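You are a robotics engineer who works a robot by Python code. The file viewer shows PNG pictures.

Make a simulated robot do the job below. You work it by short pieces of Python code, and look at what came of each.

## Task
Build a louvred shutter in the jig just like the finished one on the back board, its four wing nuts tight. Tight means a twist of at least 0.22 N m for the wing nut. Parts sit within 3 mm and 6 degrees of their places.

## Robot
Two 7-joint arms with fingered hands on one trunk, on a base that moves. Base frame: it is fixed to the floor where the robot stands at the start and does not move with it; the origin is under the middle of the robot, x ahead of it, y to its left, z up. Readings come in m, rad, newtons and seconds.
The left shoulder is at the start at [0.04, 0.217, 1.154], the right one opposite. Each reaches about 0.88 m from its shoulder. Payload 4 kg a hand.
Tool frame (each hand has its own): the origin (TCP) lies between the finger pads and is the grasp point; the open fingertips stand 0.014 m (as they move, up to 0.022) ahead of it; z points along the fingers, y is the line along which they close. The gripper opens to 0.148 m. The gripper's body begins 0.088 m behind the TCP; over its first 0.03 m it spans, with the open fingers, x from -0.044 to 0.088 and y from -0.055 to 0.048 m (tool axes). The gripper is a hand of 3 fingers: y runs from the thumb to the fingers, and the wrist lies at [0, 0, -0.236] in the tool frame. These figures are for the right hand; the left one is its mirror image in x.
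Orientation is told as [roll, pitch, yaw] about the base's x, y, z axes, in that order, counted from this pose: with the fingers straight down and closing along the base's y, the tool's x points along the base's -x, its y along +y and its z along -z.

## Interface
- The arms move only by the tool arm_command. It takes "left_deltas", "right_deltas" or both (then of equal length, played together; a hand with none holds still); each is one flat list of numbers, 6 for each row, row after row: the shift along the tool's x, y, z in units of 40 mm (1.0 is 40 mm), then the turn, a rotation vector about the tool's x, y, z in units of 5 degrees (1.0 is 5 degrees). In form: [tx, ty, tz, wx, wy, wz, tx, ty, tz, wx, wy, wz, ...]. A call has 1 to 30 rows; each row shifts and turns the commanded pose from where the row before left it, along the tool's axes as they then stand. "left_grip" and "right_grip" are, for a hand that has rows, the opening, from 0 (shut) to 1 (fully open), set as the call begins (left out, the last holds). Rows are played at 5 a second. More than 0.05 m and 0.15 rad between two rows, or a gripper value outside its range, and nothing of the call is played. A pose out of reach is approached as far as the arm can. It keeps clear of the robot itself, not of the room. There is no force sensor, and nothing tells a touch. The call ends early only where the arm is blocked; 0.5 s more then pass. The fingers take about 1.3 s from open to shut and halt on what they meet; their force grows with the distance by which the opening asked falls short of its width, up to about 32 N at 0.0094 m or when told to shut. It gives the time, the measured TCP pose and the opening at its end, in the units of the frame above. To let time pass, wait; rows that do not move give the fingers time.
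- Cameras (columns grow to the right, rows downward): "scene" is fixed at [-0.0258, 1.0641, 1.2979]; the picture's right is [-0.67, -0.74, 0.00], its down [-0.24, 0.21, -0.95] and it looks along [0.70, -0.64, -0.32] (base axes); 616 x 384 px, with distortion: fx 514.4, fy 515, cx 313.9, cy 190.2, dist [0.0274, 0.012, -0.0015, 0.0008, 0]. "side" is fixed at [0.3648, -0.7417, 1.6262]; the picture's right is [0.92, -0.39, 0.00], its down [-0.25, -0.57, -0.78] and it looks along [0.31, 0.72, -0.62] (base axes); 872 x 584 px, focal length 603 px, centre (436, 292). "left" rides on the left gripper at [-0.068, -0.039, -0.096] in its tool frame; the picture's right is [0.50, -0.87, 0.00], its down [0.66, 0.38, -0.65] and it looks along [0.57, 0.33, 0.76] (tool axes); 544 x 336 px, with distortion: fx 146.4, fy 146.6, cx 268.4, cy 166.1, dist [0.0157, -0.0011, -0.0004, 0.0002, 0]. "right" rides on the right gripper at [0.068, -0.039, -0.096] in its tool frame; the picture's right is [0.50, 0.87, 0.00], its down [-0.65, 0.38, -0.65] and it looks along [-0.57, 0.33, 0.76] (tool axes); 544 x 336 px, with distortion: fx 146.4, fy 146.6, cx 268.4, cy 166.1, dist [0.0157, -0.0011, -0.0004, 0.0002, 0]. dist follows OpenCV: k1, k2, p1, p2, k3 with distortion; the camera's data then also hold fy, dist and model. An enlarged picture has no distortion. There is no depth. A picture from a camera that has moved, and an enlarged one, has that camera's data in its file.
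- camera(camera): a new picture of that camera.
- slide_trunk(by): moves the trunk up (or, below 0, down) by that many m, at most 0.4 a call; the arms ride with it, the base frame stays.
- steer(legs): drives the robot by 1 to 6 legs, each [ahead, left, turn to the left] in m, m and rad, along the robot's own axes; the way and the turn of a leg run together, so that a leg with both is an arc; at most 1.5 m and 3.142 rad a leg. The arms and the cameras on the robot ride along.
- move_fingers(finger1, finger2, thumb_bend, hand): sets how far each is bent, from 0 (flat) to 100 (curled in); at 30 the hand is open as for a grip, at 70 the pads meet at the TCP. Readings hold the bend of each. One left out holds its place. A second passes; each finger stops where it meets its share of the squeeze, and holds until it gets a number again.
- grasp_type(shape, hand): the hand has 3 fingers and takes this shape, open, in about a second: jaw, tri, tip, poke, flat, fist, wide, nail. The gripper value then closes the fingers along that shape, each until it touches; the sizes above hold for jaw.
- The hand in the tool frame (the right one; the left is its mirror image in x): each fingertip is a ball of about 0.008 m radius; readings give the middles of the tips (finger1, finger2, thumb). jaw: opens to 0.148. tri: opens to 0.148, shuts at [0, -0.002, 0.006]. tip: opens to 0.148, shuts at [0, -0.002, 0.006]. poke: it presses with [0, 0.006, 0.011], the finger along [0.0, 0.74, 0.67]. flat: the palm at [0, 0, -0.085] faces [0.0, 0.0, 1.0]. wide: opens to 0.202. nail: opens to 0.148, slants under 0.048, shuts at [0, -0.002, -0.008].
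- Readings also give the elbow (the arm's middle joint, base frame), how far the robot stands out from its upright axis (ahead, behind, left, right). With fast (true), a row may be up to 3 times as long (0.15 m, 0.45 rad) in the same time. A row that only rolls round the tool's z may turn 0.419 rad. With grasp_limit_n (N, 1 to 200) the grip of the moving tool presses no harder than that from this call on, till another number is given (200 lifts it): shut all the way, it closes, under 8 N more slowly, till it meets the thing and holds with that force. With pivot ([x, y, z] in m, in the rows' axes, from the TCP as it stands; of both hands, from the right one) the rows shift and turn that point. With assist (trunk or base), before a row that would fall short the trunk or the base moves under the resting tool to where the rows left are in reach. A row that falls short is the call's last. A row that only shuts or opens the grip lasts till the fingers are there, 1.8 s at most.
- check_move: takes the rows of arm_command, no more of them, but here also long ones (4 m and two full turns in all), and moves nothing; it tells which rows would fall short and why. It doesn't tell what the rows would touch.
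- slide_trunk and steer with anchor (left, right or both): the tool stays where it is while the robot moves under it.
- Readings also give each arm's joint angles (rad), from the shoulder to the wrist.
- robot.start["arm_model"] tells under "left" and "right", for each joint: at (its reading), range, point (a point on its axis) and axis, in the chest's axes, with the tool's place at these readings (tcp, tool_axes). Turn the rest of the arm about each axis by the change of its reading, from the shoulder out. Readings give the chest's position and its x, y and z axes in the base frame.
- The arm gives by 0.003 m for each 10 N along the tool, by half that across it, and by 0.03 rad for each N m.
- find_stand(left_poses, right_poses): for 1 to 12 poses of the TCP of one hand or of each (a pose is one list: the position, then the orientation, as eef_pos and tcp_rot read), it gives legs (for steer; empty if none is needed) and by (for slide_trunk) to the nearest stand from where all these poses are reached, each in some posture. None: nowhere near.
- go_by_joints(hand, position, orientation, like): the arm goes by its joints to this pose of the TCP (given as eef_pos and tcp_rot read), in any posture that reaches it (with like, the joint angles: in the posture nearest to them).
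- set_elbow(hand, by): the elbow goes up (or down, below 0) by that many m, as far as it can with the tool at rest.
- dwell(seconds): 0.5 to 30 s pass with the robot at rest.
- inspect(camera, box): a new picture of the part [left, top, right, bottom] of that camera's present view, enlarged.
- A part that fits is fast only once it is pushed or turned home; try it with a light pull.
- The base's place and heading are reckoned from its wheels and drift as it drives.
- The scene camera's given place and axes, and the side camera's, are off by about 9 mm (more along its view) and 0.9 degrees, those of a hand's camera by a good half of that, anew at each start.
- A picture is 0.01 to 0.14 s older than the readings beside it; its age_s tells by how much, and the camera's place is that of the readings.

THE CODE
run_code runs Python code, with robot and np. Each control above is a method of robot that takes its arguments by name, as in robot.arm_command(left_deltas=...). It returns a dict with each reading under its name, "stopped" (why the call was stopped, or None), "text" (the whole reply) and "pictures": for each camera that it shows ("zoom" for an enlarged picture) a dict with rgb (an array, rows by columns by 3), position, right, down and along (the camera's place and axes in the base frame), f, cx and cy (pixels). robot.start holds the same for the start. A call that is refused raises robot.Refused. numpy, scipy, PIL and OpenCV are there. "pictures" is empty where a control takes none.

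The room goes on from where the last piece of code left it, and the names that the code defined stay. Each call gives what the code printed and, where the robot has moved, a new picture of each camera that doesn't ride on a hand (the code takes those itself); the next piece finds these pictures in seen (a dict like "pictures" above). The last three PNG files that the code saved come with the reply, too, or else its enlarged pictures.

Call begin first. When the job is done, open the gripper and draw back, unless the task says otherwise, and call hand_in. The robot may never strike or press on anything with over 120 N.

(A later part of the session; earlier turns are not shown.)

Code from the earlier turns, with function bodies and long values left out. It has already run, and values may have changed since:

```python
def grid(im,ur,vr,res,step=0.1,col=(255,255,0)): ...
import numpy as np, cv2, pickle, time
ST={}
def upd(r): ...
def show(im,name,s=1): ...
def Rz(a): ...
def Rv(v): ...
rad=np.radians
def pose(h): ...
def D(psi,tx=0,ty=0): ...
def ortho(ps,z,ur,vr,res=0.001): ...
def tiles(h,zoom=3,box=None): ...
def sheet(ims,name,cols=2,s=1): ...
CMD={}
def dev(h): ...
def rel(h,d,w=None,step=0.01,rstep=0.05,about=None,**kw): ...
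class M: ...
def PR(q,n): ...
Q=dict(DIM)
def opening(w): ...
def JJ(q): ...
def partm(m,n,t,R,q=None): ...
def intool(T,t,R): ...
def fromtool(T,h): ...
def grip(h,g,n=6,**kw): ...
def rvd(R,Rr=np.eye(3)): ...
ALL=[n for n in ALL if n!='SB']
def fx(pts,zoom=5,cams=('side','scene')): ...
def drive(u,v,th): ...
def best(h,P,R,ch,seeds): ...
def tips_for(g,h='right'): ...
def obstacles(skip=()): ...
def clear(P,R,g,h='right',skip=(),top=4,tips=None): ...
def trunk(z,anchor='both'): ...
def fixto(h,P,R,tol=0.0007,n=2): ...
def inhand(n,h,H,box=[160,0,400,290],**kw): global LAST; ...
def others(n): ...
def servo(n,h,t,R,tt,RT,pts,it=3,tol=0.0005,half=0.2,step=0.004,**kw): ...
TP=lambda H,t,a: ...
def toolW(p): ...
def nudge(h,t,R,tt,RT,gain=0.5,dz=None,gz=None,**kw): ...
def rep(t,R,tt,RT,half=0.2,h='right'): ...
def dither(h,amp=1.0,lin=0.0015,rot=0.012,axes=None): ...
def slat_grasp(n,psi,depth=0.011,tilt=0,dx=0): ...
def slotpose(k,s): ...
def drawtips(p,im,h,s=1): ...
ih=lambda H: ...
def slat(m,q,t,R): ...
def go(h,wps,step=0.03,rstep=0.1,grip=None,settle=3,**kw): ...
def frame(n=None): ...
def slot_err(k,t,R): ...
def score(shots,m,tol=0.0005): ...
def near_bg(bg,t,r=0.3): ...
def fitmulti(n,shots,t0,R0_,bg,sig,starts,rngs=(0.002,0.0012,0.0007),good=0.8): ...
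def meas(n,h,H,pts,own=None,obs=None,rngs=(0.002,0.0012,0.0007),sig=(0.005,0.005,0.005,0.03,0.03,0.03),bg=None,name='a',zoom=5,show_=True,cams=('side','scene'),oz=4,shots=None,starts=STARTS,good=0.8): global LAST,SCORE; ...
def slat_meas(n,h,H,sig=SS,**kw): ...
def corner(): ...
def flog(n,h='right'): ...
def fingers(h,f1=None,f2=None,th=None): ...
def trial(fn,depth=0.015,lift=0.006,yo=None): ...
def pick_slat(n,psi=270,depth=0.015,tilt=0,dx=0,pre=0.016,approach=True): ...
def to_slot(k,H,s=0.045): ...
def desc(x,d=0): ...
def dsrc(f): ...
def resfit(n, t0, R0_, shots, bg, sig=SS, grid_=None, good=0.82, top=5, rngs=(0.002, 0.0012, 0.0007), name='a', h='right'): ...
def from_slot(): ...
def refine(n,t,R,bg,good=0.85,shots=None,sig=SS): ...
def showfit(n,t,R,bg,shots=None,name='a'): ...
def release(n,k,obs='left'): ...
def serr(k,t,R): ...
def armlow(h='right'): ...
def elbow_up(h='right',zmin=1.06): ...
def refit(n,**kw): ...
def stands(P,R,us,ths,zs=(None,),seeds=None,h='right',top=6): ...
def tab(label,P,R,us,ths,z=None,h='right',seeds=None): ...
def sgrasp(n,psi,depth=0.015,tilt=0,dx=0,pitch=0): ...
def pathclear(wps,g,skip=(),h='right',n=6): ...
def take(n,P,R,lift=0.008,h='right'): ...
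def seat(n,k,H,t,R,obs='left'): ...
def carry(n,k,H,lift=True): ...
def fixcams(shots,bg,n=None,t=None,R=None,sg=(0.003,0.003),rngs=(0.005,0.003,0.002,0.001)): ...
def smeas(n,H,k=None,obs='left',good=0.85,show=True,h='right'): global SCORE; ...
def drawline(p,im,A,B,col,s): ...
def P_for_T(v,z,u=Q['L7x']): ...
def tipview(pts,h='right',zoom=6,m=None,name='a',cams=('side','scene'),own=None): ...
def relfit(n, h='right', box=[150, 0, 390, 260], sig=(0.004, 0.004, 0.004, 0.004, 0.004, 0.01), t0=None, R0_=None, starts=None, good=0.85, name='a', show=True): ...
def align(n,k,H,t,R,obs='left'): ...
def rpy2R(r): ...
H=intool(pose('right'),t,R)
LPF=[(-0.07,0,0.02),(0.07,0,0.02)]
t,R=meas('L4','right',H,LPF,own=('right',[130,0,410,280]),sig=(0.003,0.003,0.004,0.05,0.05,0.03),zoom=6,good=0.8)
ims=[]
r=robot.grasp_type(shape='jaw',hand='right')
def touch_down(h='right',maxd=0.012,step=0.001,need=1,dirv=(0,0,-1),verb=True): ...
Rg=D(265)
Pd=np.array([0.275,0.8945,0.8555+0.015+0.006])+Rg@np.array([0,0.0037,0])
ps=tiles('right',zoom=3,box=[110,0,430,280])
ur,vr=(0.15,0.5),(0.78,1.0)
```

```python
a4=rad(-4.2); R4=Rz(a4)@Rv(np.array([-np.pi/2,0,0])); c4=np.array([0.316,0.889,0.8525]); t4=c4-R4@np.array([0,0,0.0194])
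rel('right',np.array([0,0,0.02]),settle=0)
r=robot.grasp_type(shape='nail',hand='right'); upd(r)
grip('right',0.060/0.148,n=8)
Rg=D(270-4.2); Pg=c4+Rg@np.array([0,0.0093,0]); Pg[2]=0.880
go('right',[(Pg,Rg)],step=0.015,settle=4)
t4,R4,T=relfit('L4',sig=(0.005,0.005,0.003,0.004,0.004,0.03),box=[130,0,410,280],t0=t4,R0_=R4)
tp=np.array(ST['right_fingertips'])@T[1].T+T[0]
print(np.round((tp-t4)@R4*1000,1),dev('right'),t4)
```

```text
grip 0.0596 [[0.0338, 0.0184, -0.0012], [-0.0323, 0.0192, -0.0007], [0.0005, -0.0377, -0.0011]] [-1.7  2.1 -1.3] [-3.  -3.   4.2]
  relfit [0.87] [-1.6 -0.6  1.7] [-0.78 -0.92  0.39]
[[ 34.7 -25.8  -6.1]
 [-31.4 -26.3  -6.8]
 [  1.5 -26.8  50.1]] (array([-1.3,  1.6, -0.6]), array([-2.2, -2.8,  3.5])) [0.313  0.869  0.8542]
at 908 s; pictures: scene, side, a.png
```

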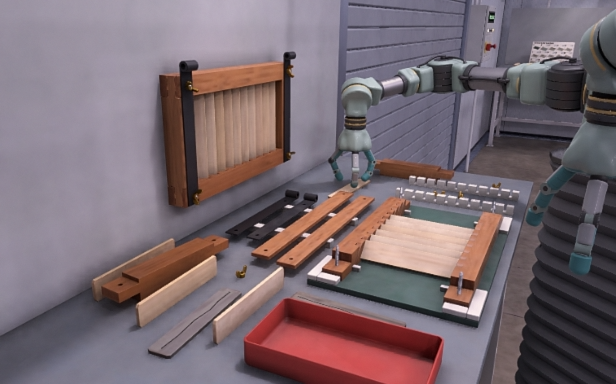

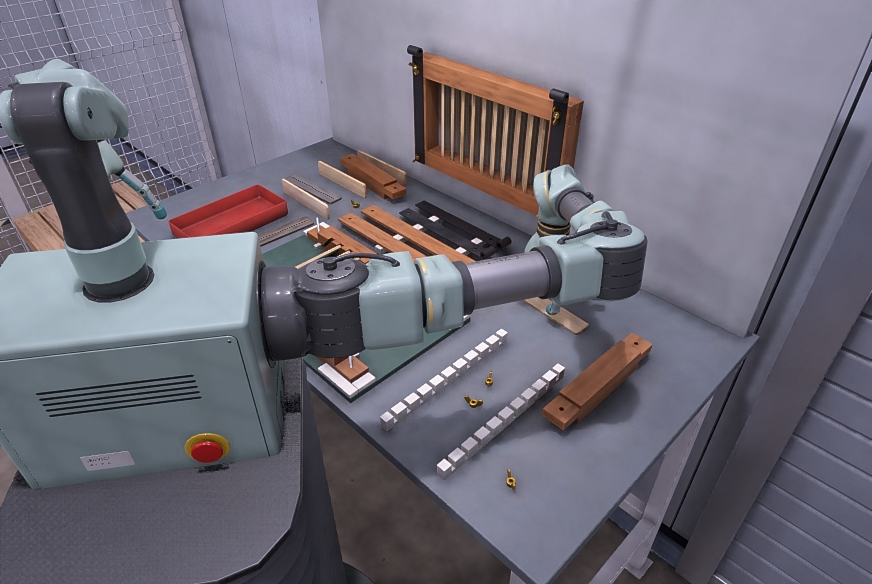

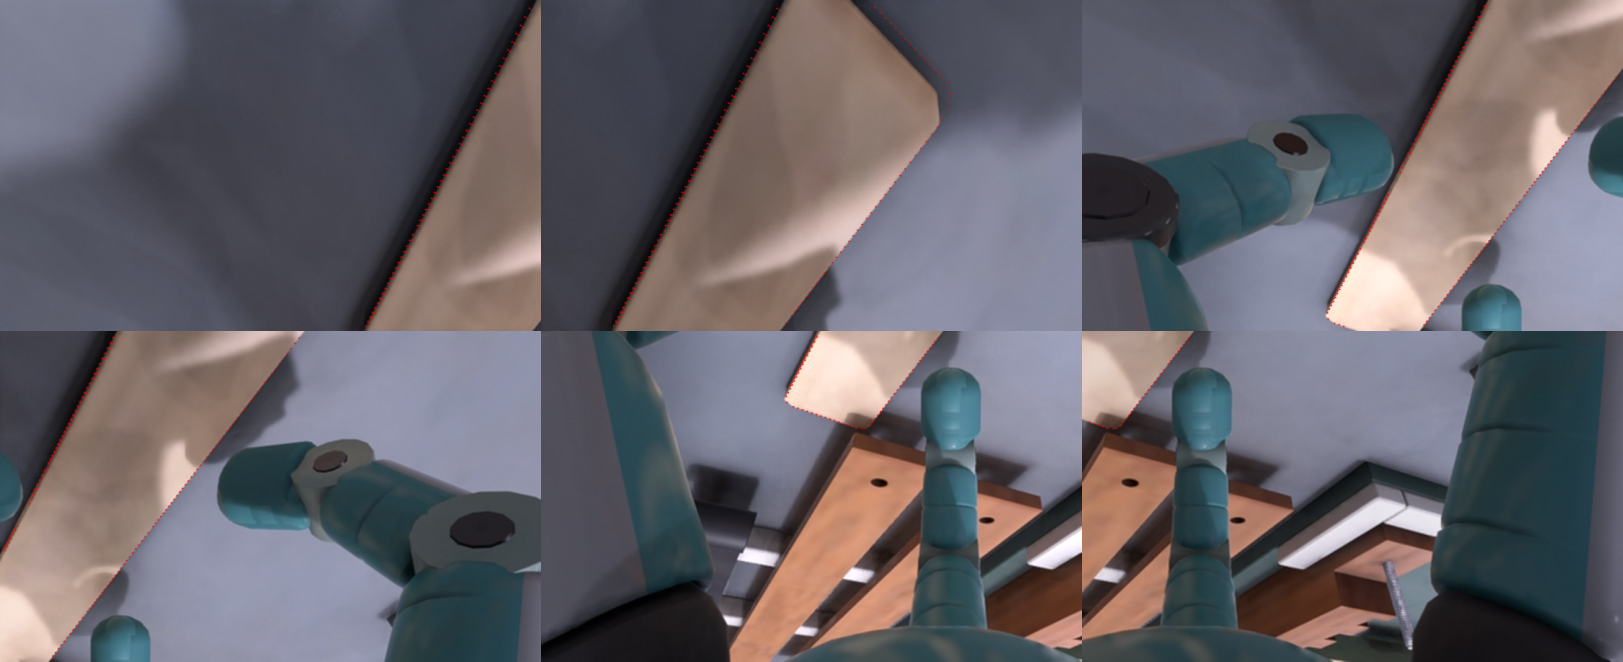

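```python
rel('right',np.array([-0.003,-0.002,-0.013]),step=0.005,settle=3)
touch_down(maxd=0.012,need=3)
m=M(); partm(m,'L4',t4,R4)
_=tipview([np.array([0.314,0.888,0.86])],m=None,zoom=8,own=[np.array([0.314,0.888,0.855])]); print(ST['right_fingertips'])
```

```text
touch [False False  True] after 12.0 mm z 0.8572 [-2.5  2.8  2.2]
[[0.0338, 0.0184, -0.0012], [-0.0323, 0.0192, -0.0007], [0.0006, -0.0383, -0.0024]]
at 918 s; pictures: scene, side, a.png
```

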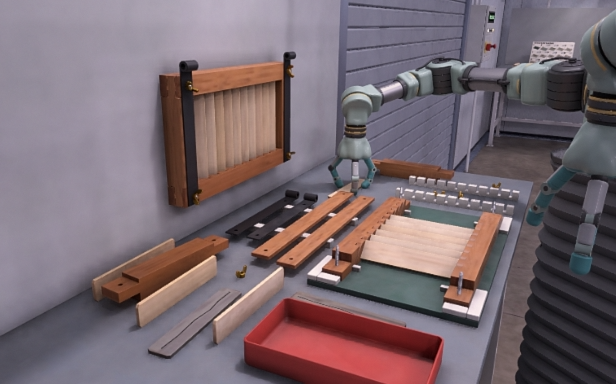

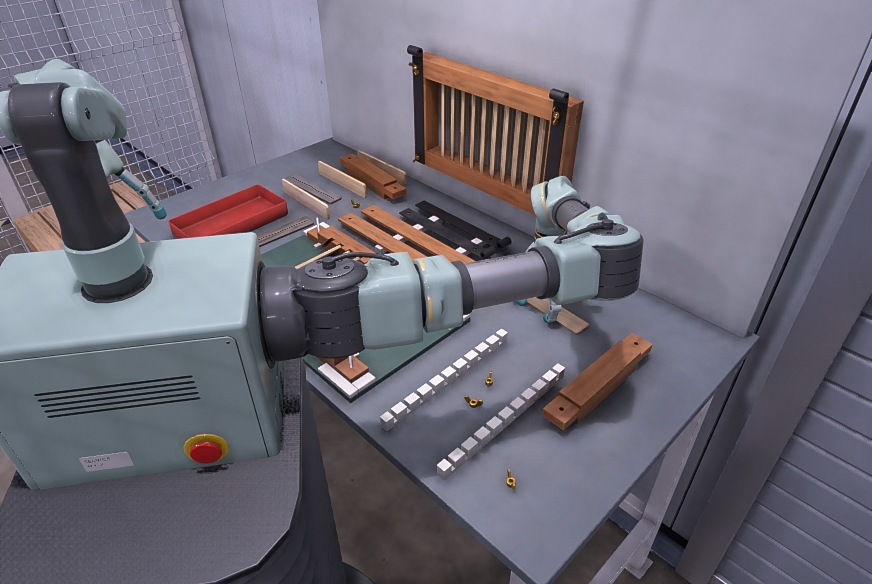

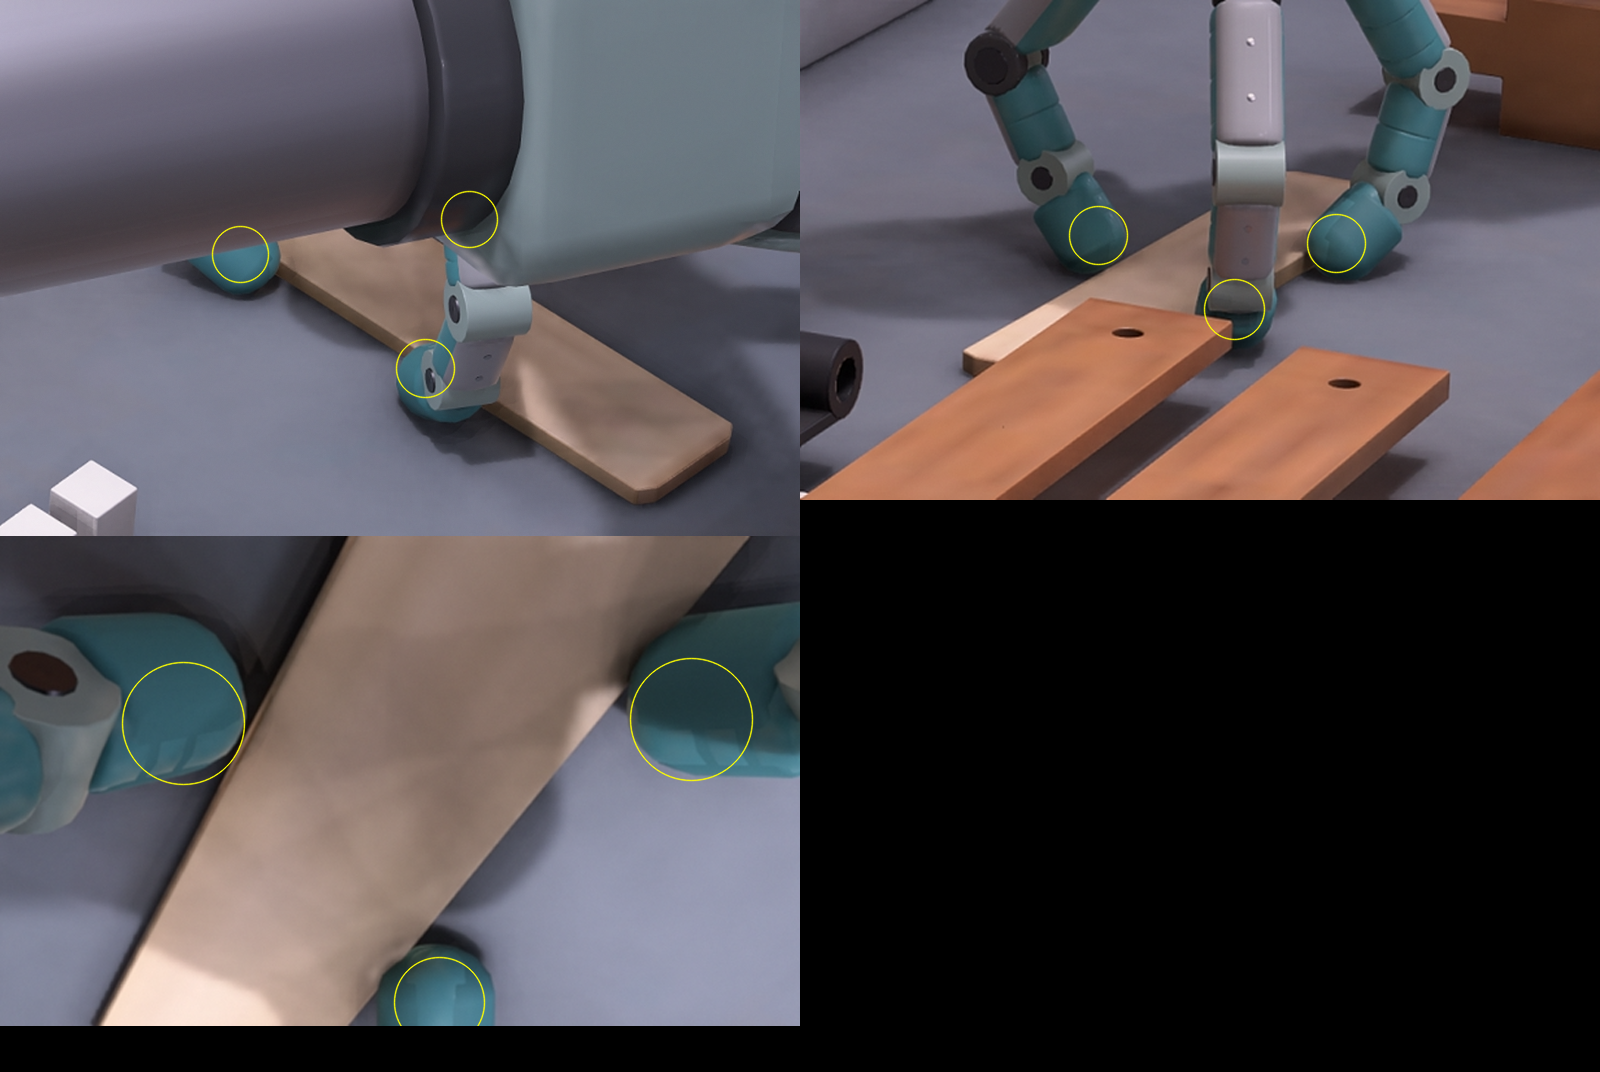

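```python
grip('right',0.050/0.148,n=10,grasp_limit_n=5)
_=tipview([np.array([0.314,0.888,0.86])],m=None,zoom=8,own=[np.array([0.314,0.888,0.855])],name='b')
rel('right',np.array([0,0,0.008]),step=0.002,settle=3)
print(ST['right_fingertips'],dev('right'))
_=tipview([np.array([0.314,0.888,0.86])],m=None,zoom=8,own=[np.array([0.314,0.888,0.855])])
```

```text
grip 0.052 [[0.0264, 0.0172, -0.0052], [-0.0251, 0.0157, -0.0061], [-0.0004, -0.0356, -0.005]] [-0.8  1.7 -1.2] [-2.3 -3.8  4.5]
[[0.0259, 0.0172, -0.0072], [-0.0271, 0.0169, -0.0068], [-0.0003, -0.0333, -0.0059]] (array([-0.2,  3. , -0.2]), array([-2.3, -3.8,  4.5]))
at 923 s; pictures: scene, side, b.png, a.png
```

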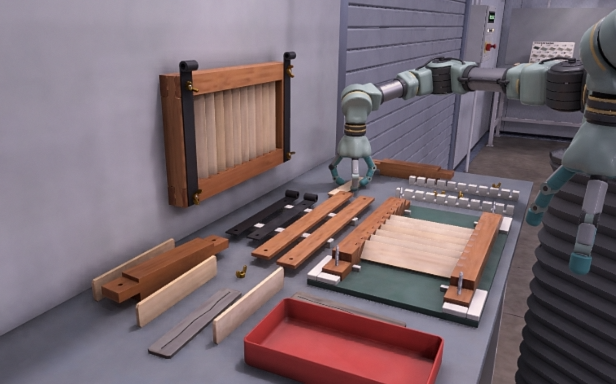

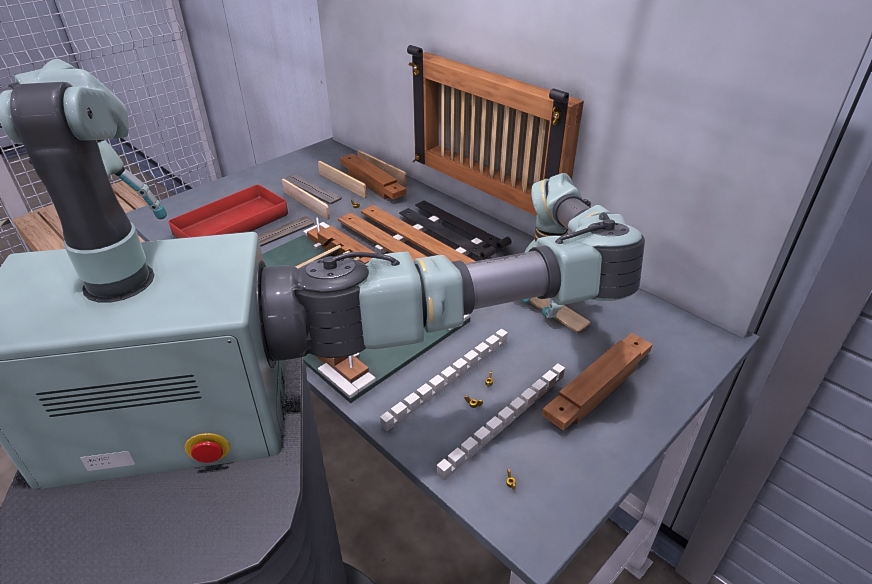

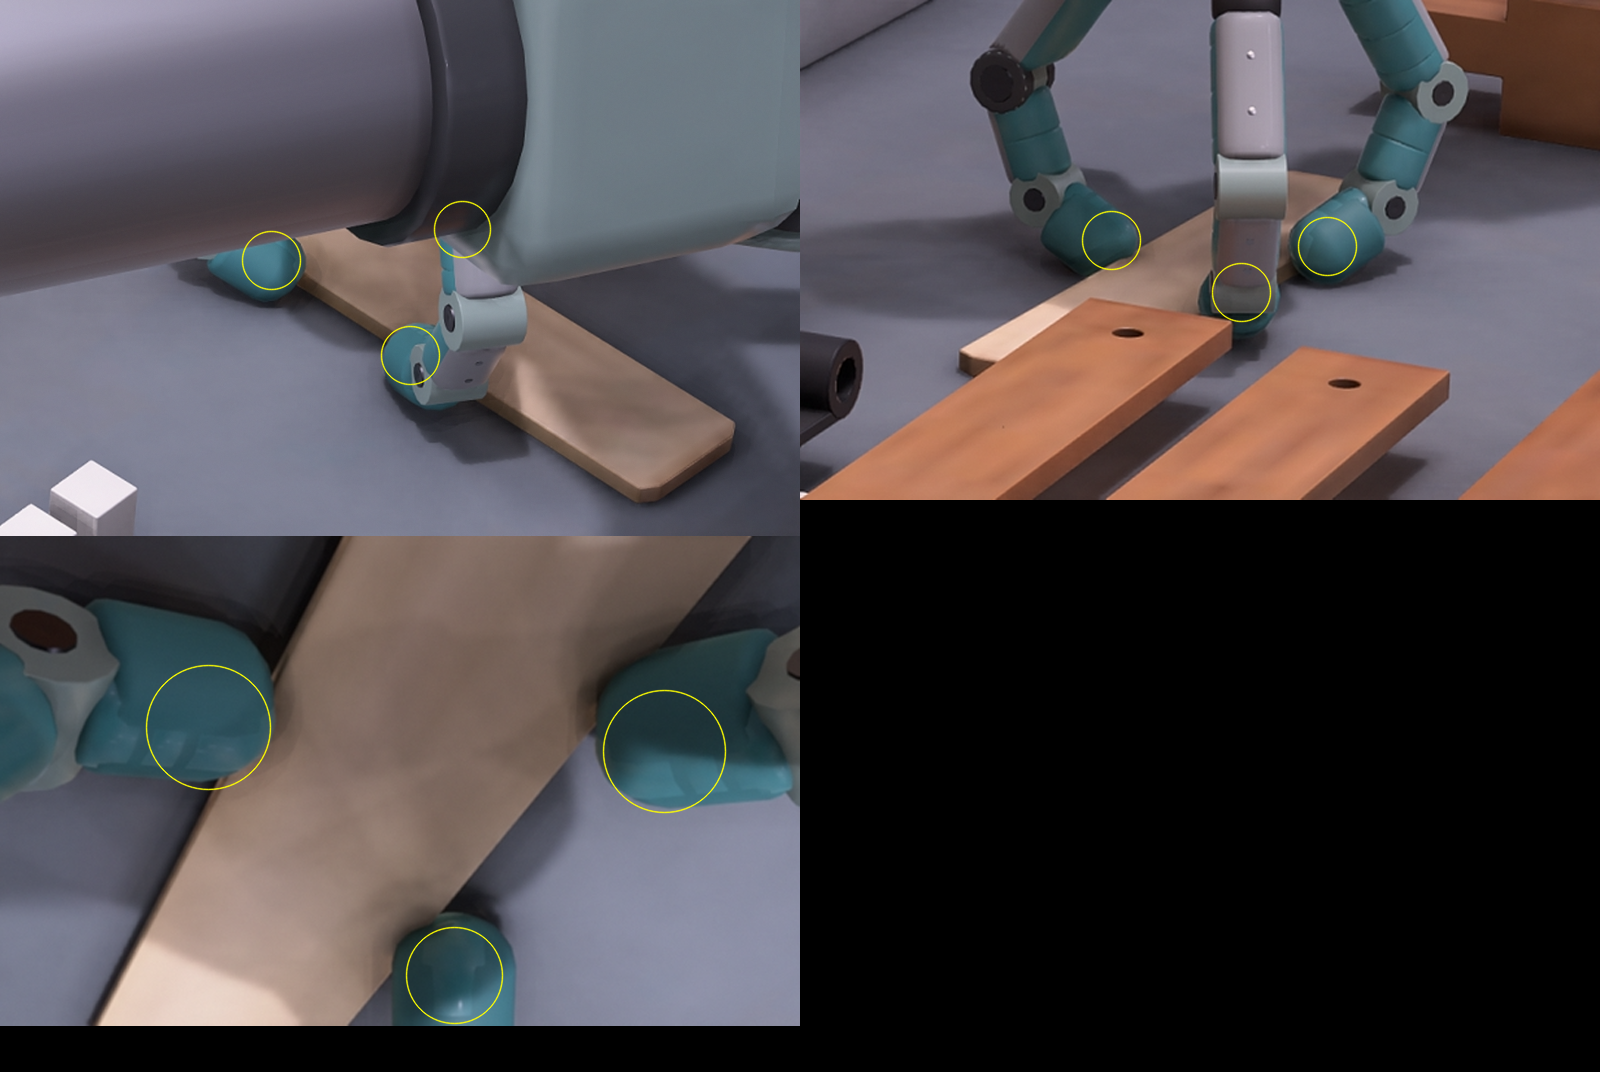

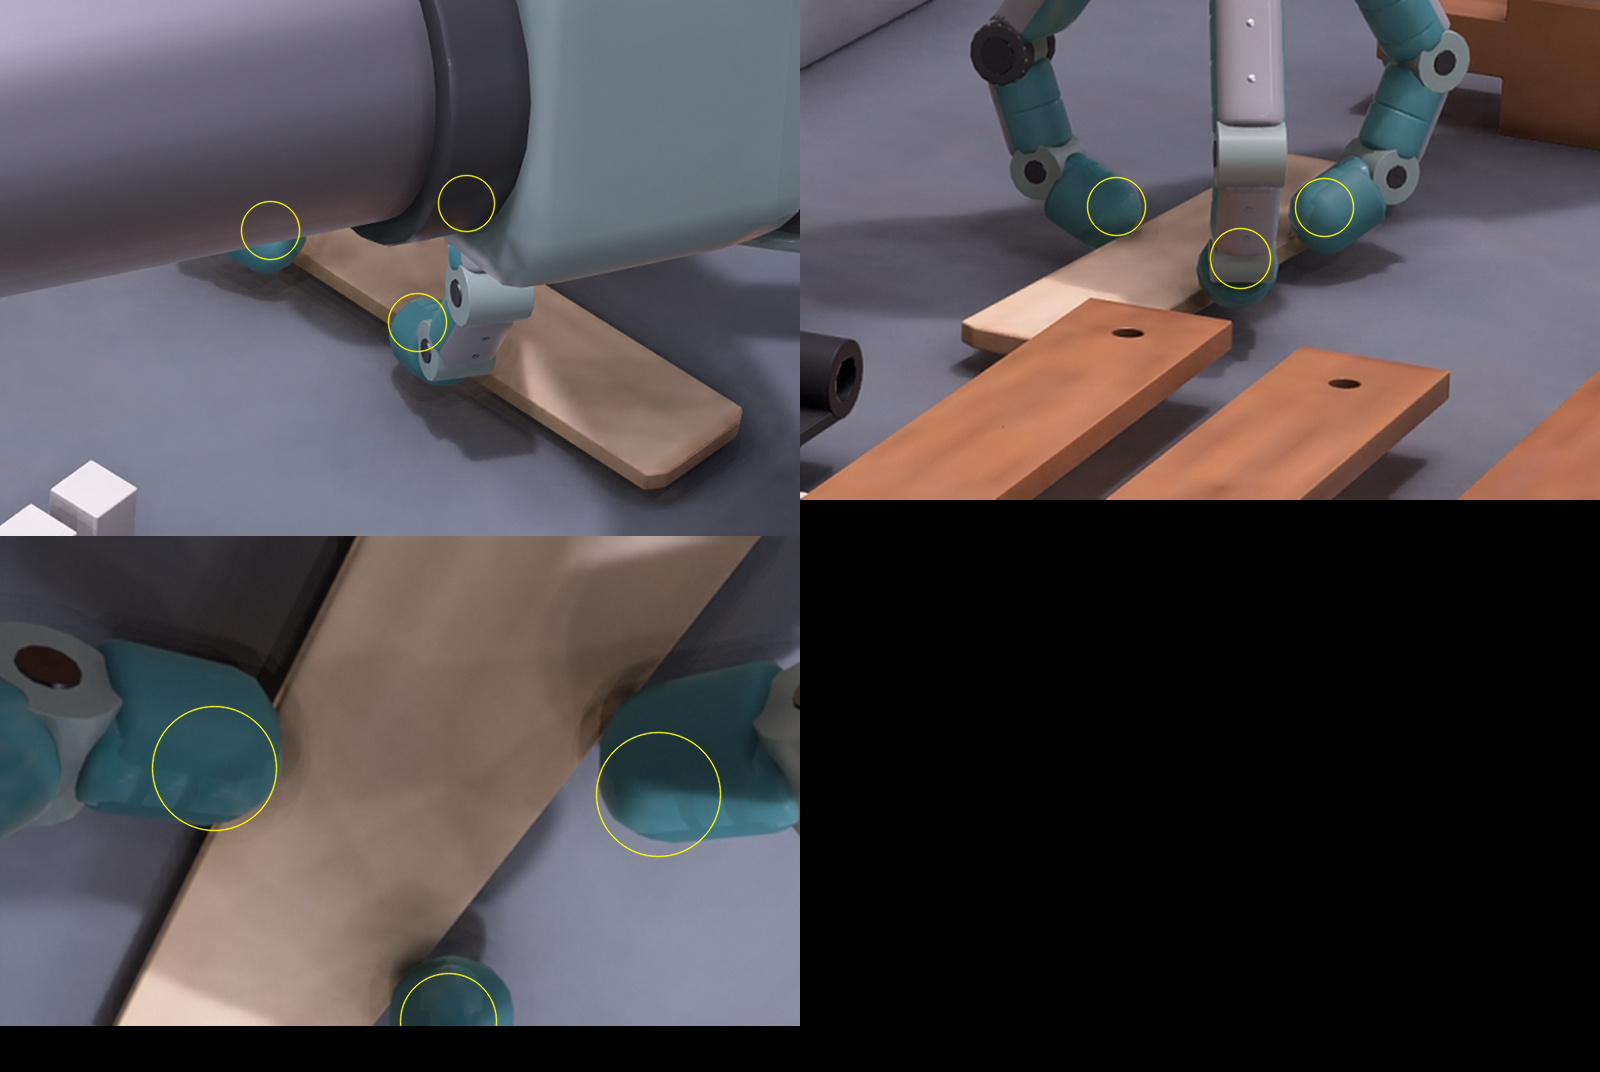

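```python
def hfit(n,H,h='right',box=[130,0,410,280],sig=(0.003,0.003,0.004,0.06,0.05,0.03),starts=None,**kw):
    t0,Ra=fromtool(pose(h),H)
    t,R,T=relfit(n,h,box,sig,t0,Ra,starts=starts or [(0,0,0,0,0,0),(0,0,0.003,0,0,0),(0,0,-0.003,0,0,0),(0.003,0,0,0,0,0),(-0.003,0,0,0,0,0),(0,0.002,0,0,0,0),(0,-0.002,0,0,0,0)],**kw)
    Hn=intool(T,t,R); print('  H',np.round(Hn[0]*1000,1),rvd(Hn[1],H[1]),ST[h+'_fingertips'])
    return Hn
HF=(np.array([0,0.0110,0.0035]),np.array([[1.,0,0],[0,0,-1],[0,1,0]]))
H=hfit('L4',HF,show=False)
rel('right',np.array([0.02,0,0]),step=0.004,settle=10)
H=hfit('L4',HF)
```

```text
relfit [0.84, 0.84, 0.83, 0.83, 0.81, 0.8, 0.14] [1.  1.5 1. ] [-2.81  0.43  0.55]
  H [0.6 9.4 2.9] [-2.94 -0.2  -0.59] [[0.0259, 0.0172, -0.0072], [-0.0271, 0.0169, -0.0068], [-0.0003, -0.0333, -0.0059]]
  relfit [0.65, 0.64, 0.61, 0.61, 0.57, 0.52, 0.47] [-9.2  1.8 -4.3] [-0.82 -0.19 -2.58]
  H [-10.3  10.3   7.6] [-0.92  0.32  2.6 ] [[0.0284, 0.017, -0.0071], [-0.0286, 0.0151, -0.0071], [0.0002, -0.0329, -0.007]]
at 926 s; pictures: scene, side, a.png
```

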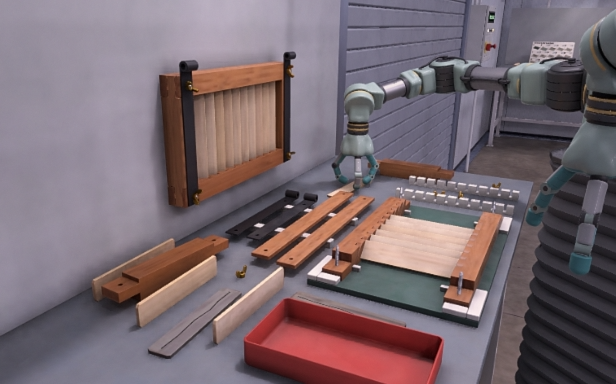

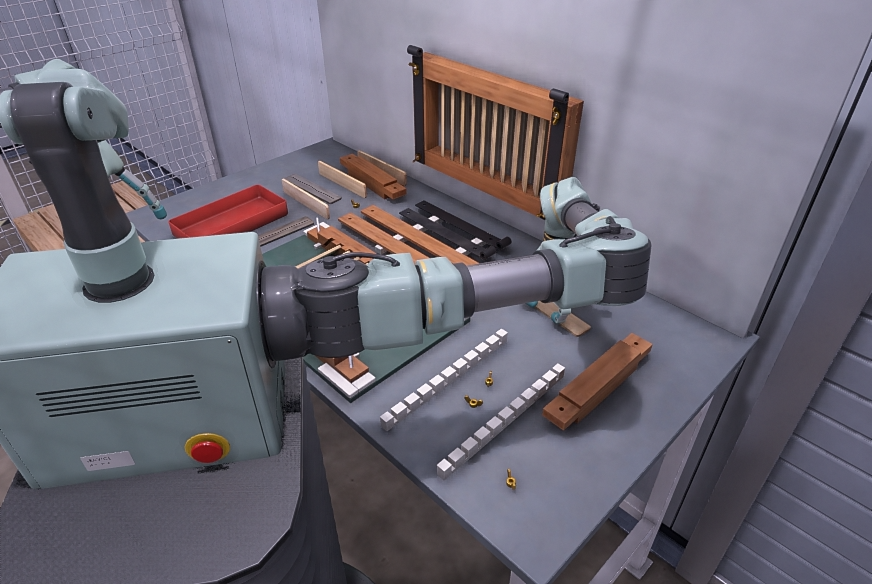

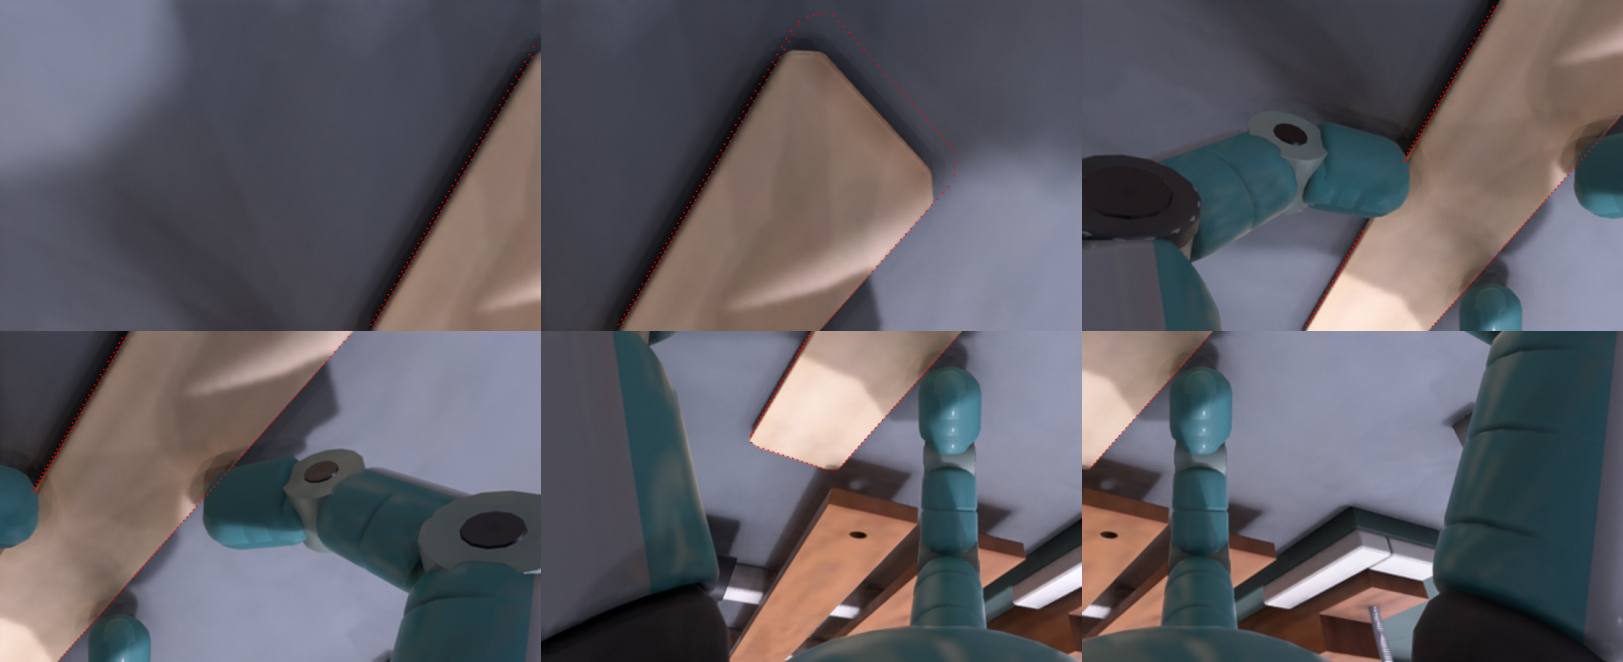

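```python
t4,R4=fromtool(pose('right'),H); t4=t4-R4@np.array([0.006,0,0])
rel('right',np.array([0,0,0.015]),step=0.005,settle=0)
grip('right',0.058/0.148,n=6)
c4=t4+R4@np.array([0,0,0.0194]); a4=np.arctan2(R4[1,0],R4[0,0]); print(c4,np.degrees(a4))
Rg=D(270+np.degrees(a4)); Pg=c4+Rg@np.array([0,0.009,0]); Pg[2]=0.876
fixto('right',Pg,Rg,n=2)
R4=Rz(a4)@Rv(np.array([-np.pi/2,0,0])); t4[2]=0.8525
t4,R4,T=relfit('L4',sig=(0.005,0.005,0.002,0.004,0.004,0.03),box=[130,0,410,280],t0=t4,R0_=R4,good=0.92)
tp=np.array(ST['right_fingertips'])@T[1].T+T[0]
print(np.round((tp-t4)@R4*1000,1),dev('right'),t4)
```

```text
grip 0.0576 [[0.0317, 0.0175, -0.0018], [-0.0317, 0.0183, -0.0015], [0.0, -0.0363, -0.0017]] [-1.1  2.3 -2.7] [-2.3 -3.8  4.5]
[0.3163 0.8919 0.8547] -6.534966545671212
fixto [ 1.1 -0.8 -0.8] [-1.   0.1  0.8]
  relfit [0.89, 0.88, 0.88, 0.88, 0.78, 0.77, 0.39, 0.39] [ 2.6 -1.5  1.8] [-0.83 -1.48  0.23]
[[ 29.1 -24.1  -5.8]
 [-34.3 -25.5  -6.2]
 [ -2.3 -25.5  48.2]] (array([-0.3,  2.9, -0.9]), array([-0.7, -6. ,  3. ])) [0.3167 0.8711 0.8543]
at 930 s; pictures: scene, side, a.png
```

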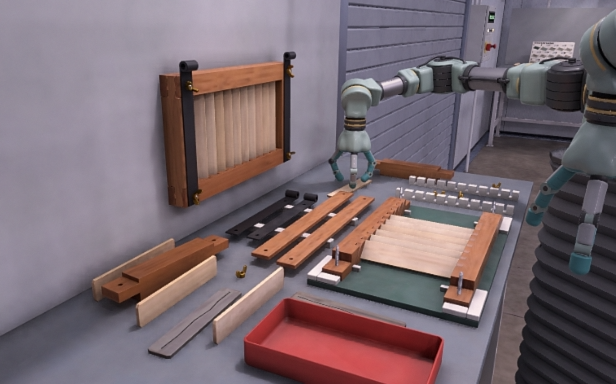

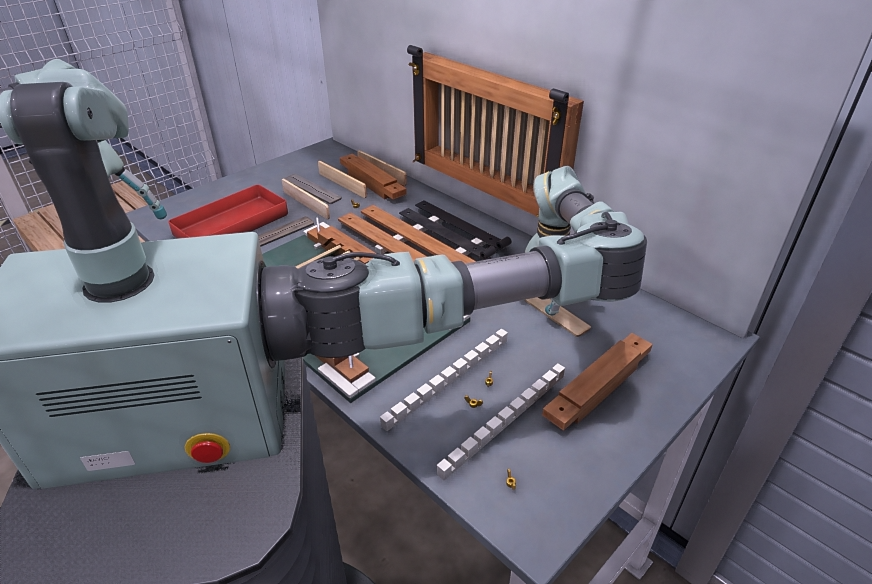

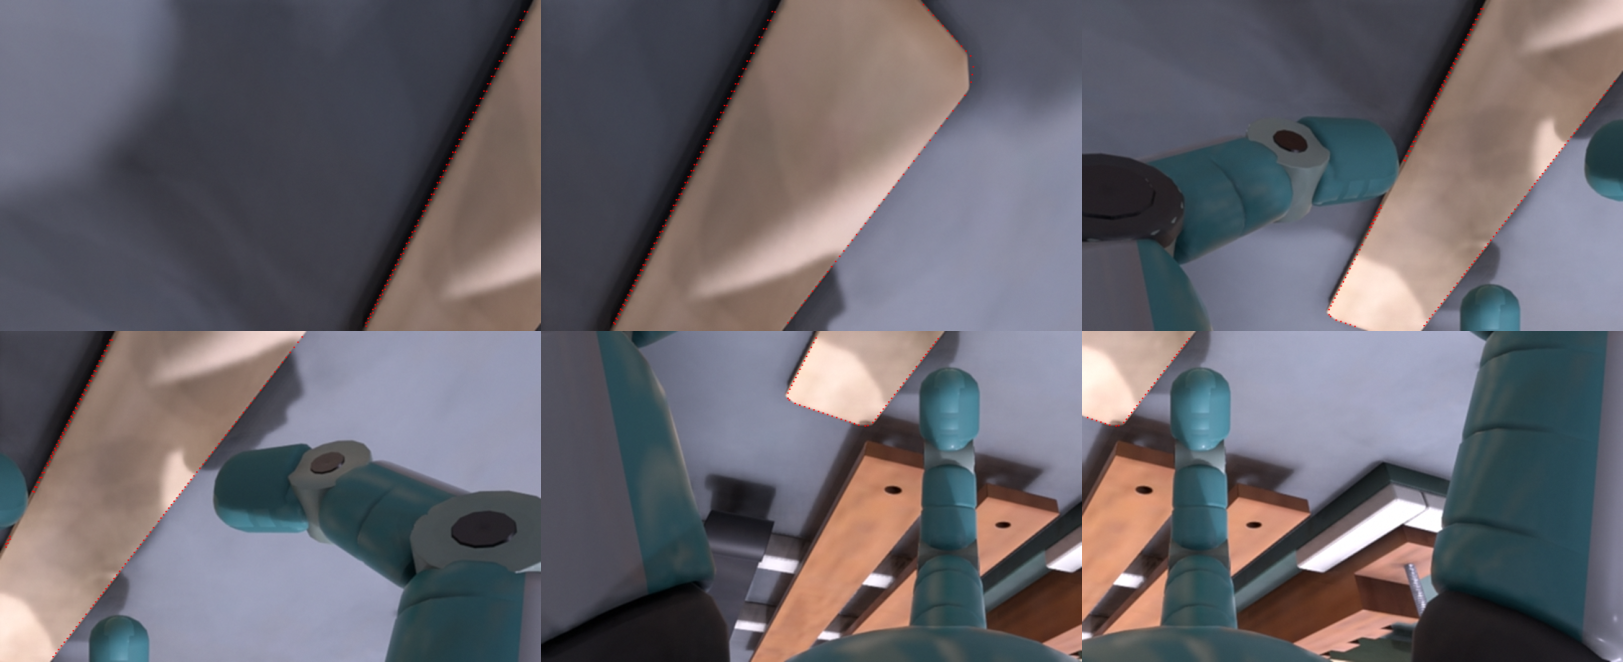

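```python
rel('right',np.array([0.002,-0.0015,-0.016]),step=0.005,settle=2)
z=CMD['right'][0][2]
rel('right',np.array([0,0,0.8558-z]),step=0.002,settle=2); print(ST['right_fingertips'],dev('right'),pose('right')[0])
rel('right',np.array([0,0,-0.003]),step=0.0015,settle=3,grip=0.0525/0.148); print(ST['right_fingertips'],dev('right'),pose('right')[0])
rel('right',np.array([0,0,-0.0015]),step=0.0015,settle=1)
grip('right',0.0,n=8,grasp_limit_n=5)
_=tipview([np.array([0.316,0.888,0.86])],m=None,zoom=8,own=[np.array([0.316,0.888,0.855])],name='b')
rel('right',np.array([0,0,0.007]),step=0.004,settle=3)
print(ST['right_fingertips'],dev('right'))
H=hfit('L4',HF,show=False)
_=tipview([np.array([0.316,0.888,0.86])],m=None,zoom=8,own=[np.array([0.316,0.888,0.855])])
```

```text
[[0.0317, 0.0175, -0.0018], [-0.0317, 0.0183, -0.0015], [0.0, -0.0363, -0.0017]] (array([-1.1,  3.2,  1.7]), array([ 0.3, -6.1,  3. ])) [0.3154 0.8825 0.8575]
[[0.0269, 0.0183, -0.0054], [-0.0269, 0.0166, -0.0053], [-0.0005, -0.0338, -0.0051]] (array([-0.5,  1.9,  0.2]), array([ 0.3, -6.1,  3. ])) [0.316  0.8813 0.853 ]
grip 0.0506 [[0.0253, 0.0172, -0.0062], [-0.0264, 0.0171, -0.0067], [0.0003, -0.0341, -0.0066]] [-0.   2.1 -0.1] [ 1.4 -5.2  3. ]
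[[0.0249, 0.0163, -0.0066], [-0.025, 0.0164, -0.0075], [-0.0001, -0.0322, -0.0069]] (array([ 1.4,  2.1, -1.2]), array([-0.6, -5. ,  3. ]))
  relfit [0.87] [-0.   2.4  2.5] [-5.67 -0.4   0.3 ]
  H [1.8 9.2 0.9] [-5.61  0.87 -0.28] [[0.0249, 0.0163, -0.0066], [-0.025, 0.0164, -0.0075], [-0.0001, -0.0322, -0.0069]]
at 938 s; pictures: scene, side, b.png, a.png
```

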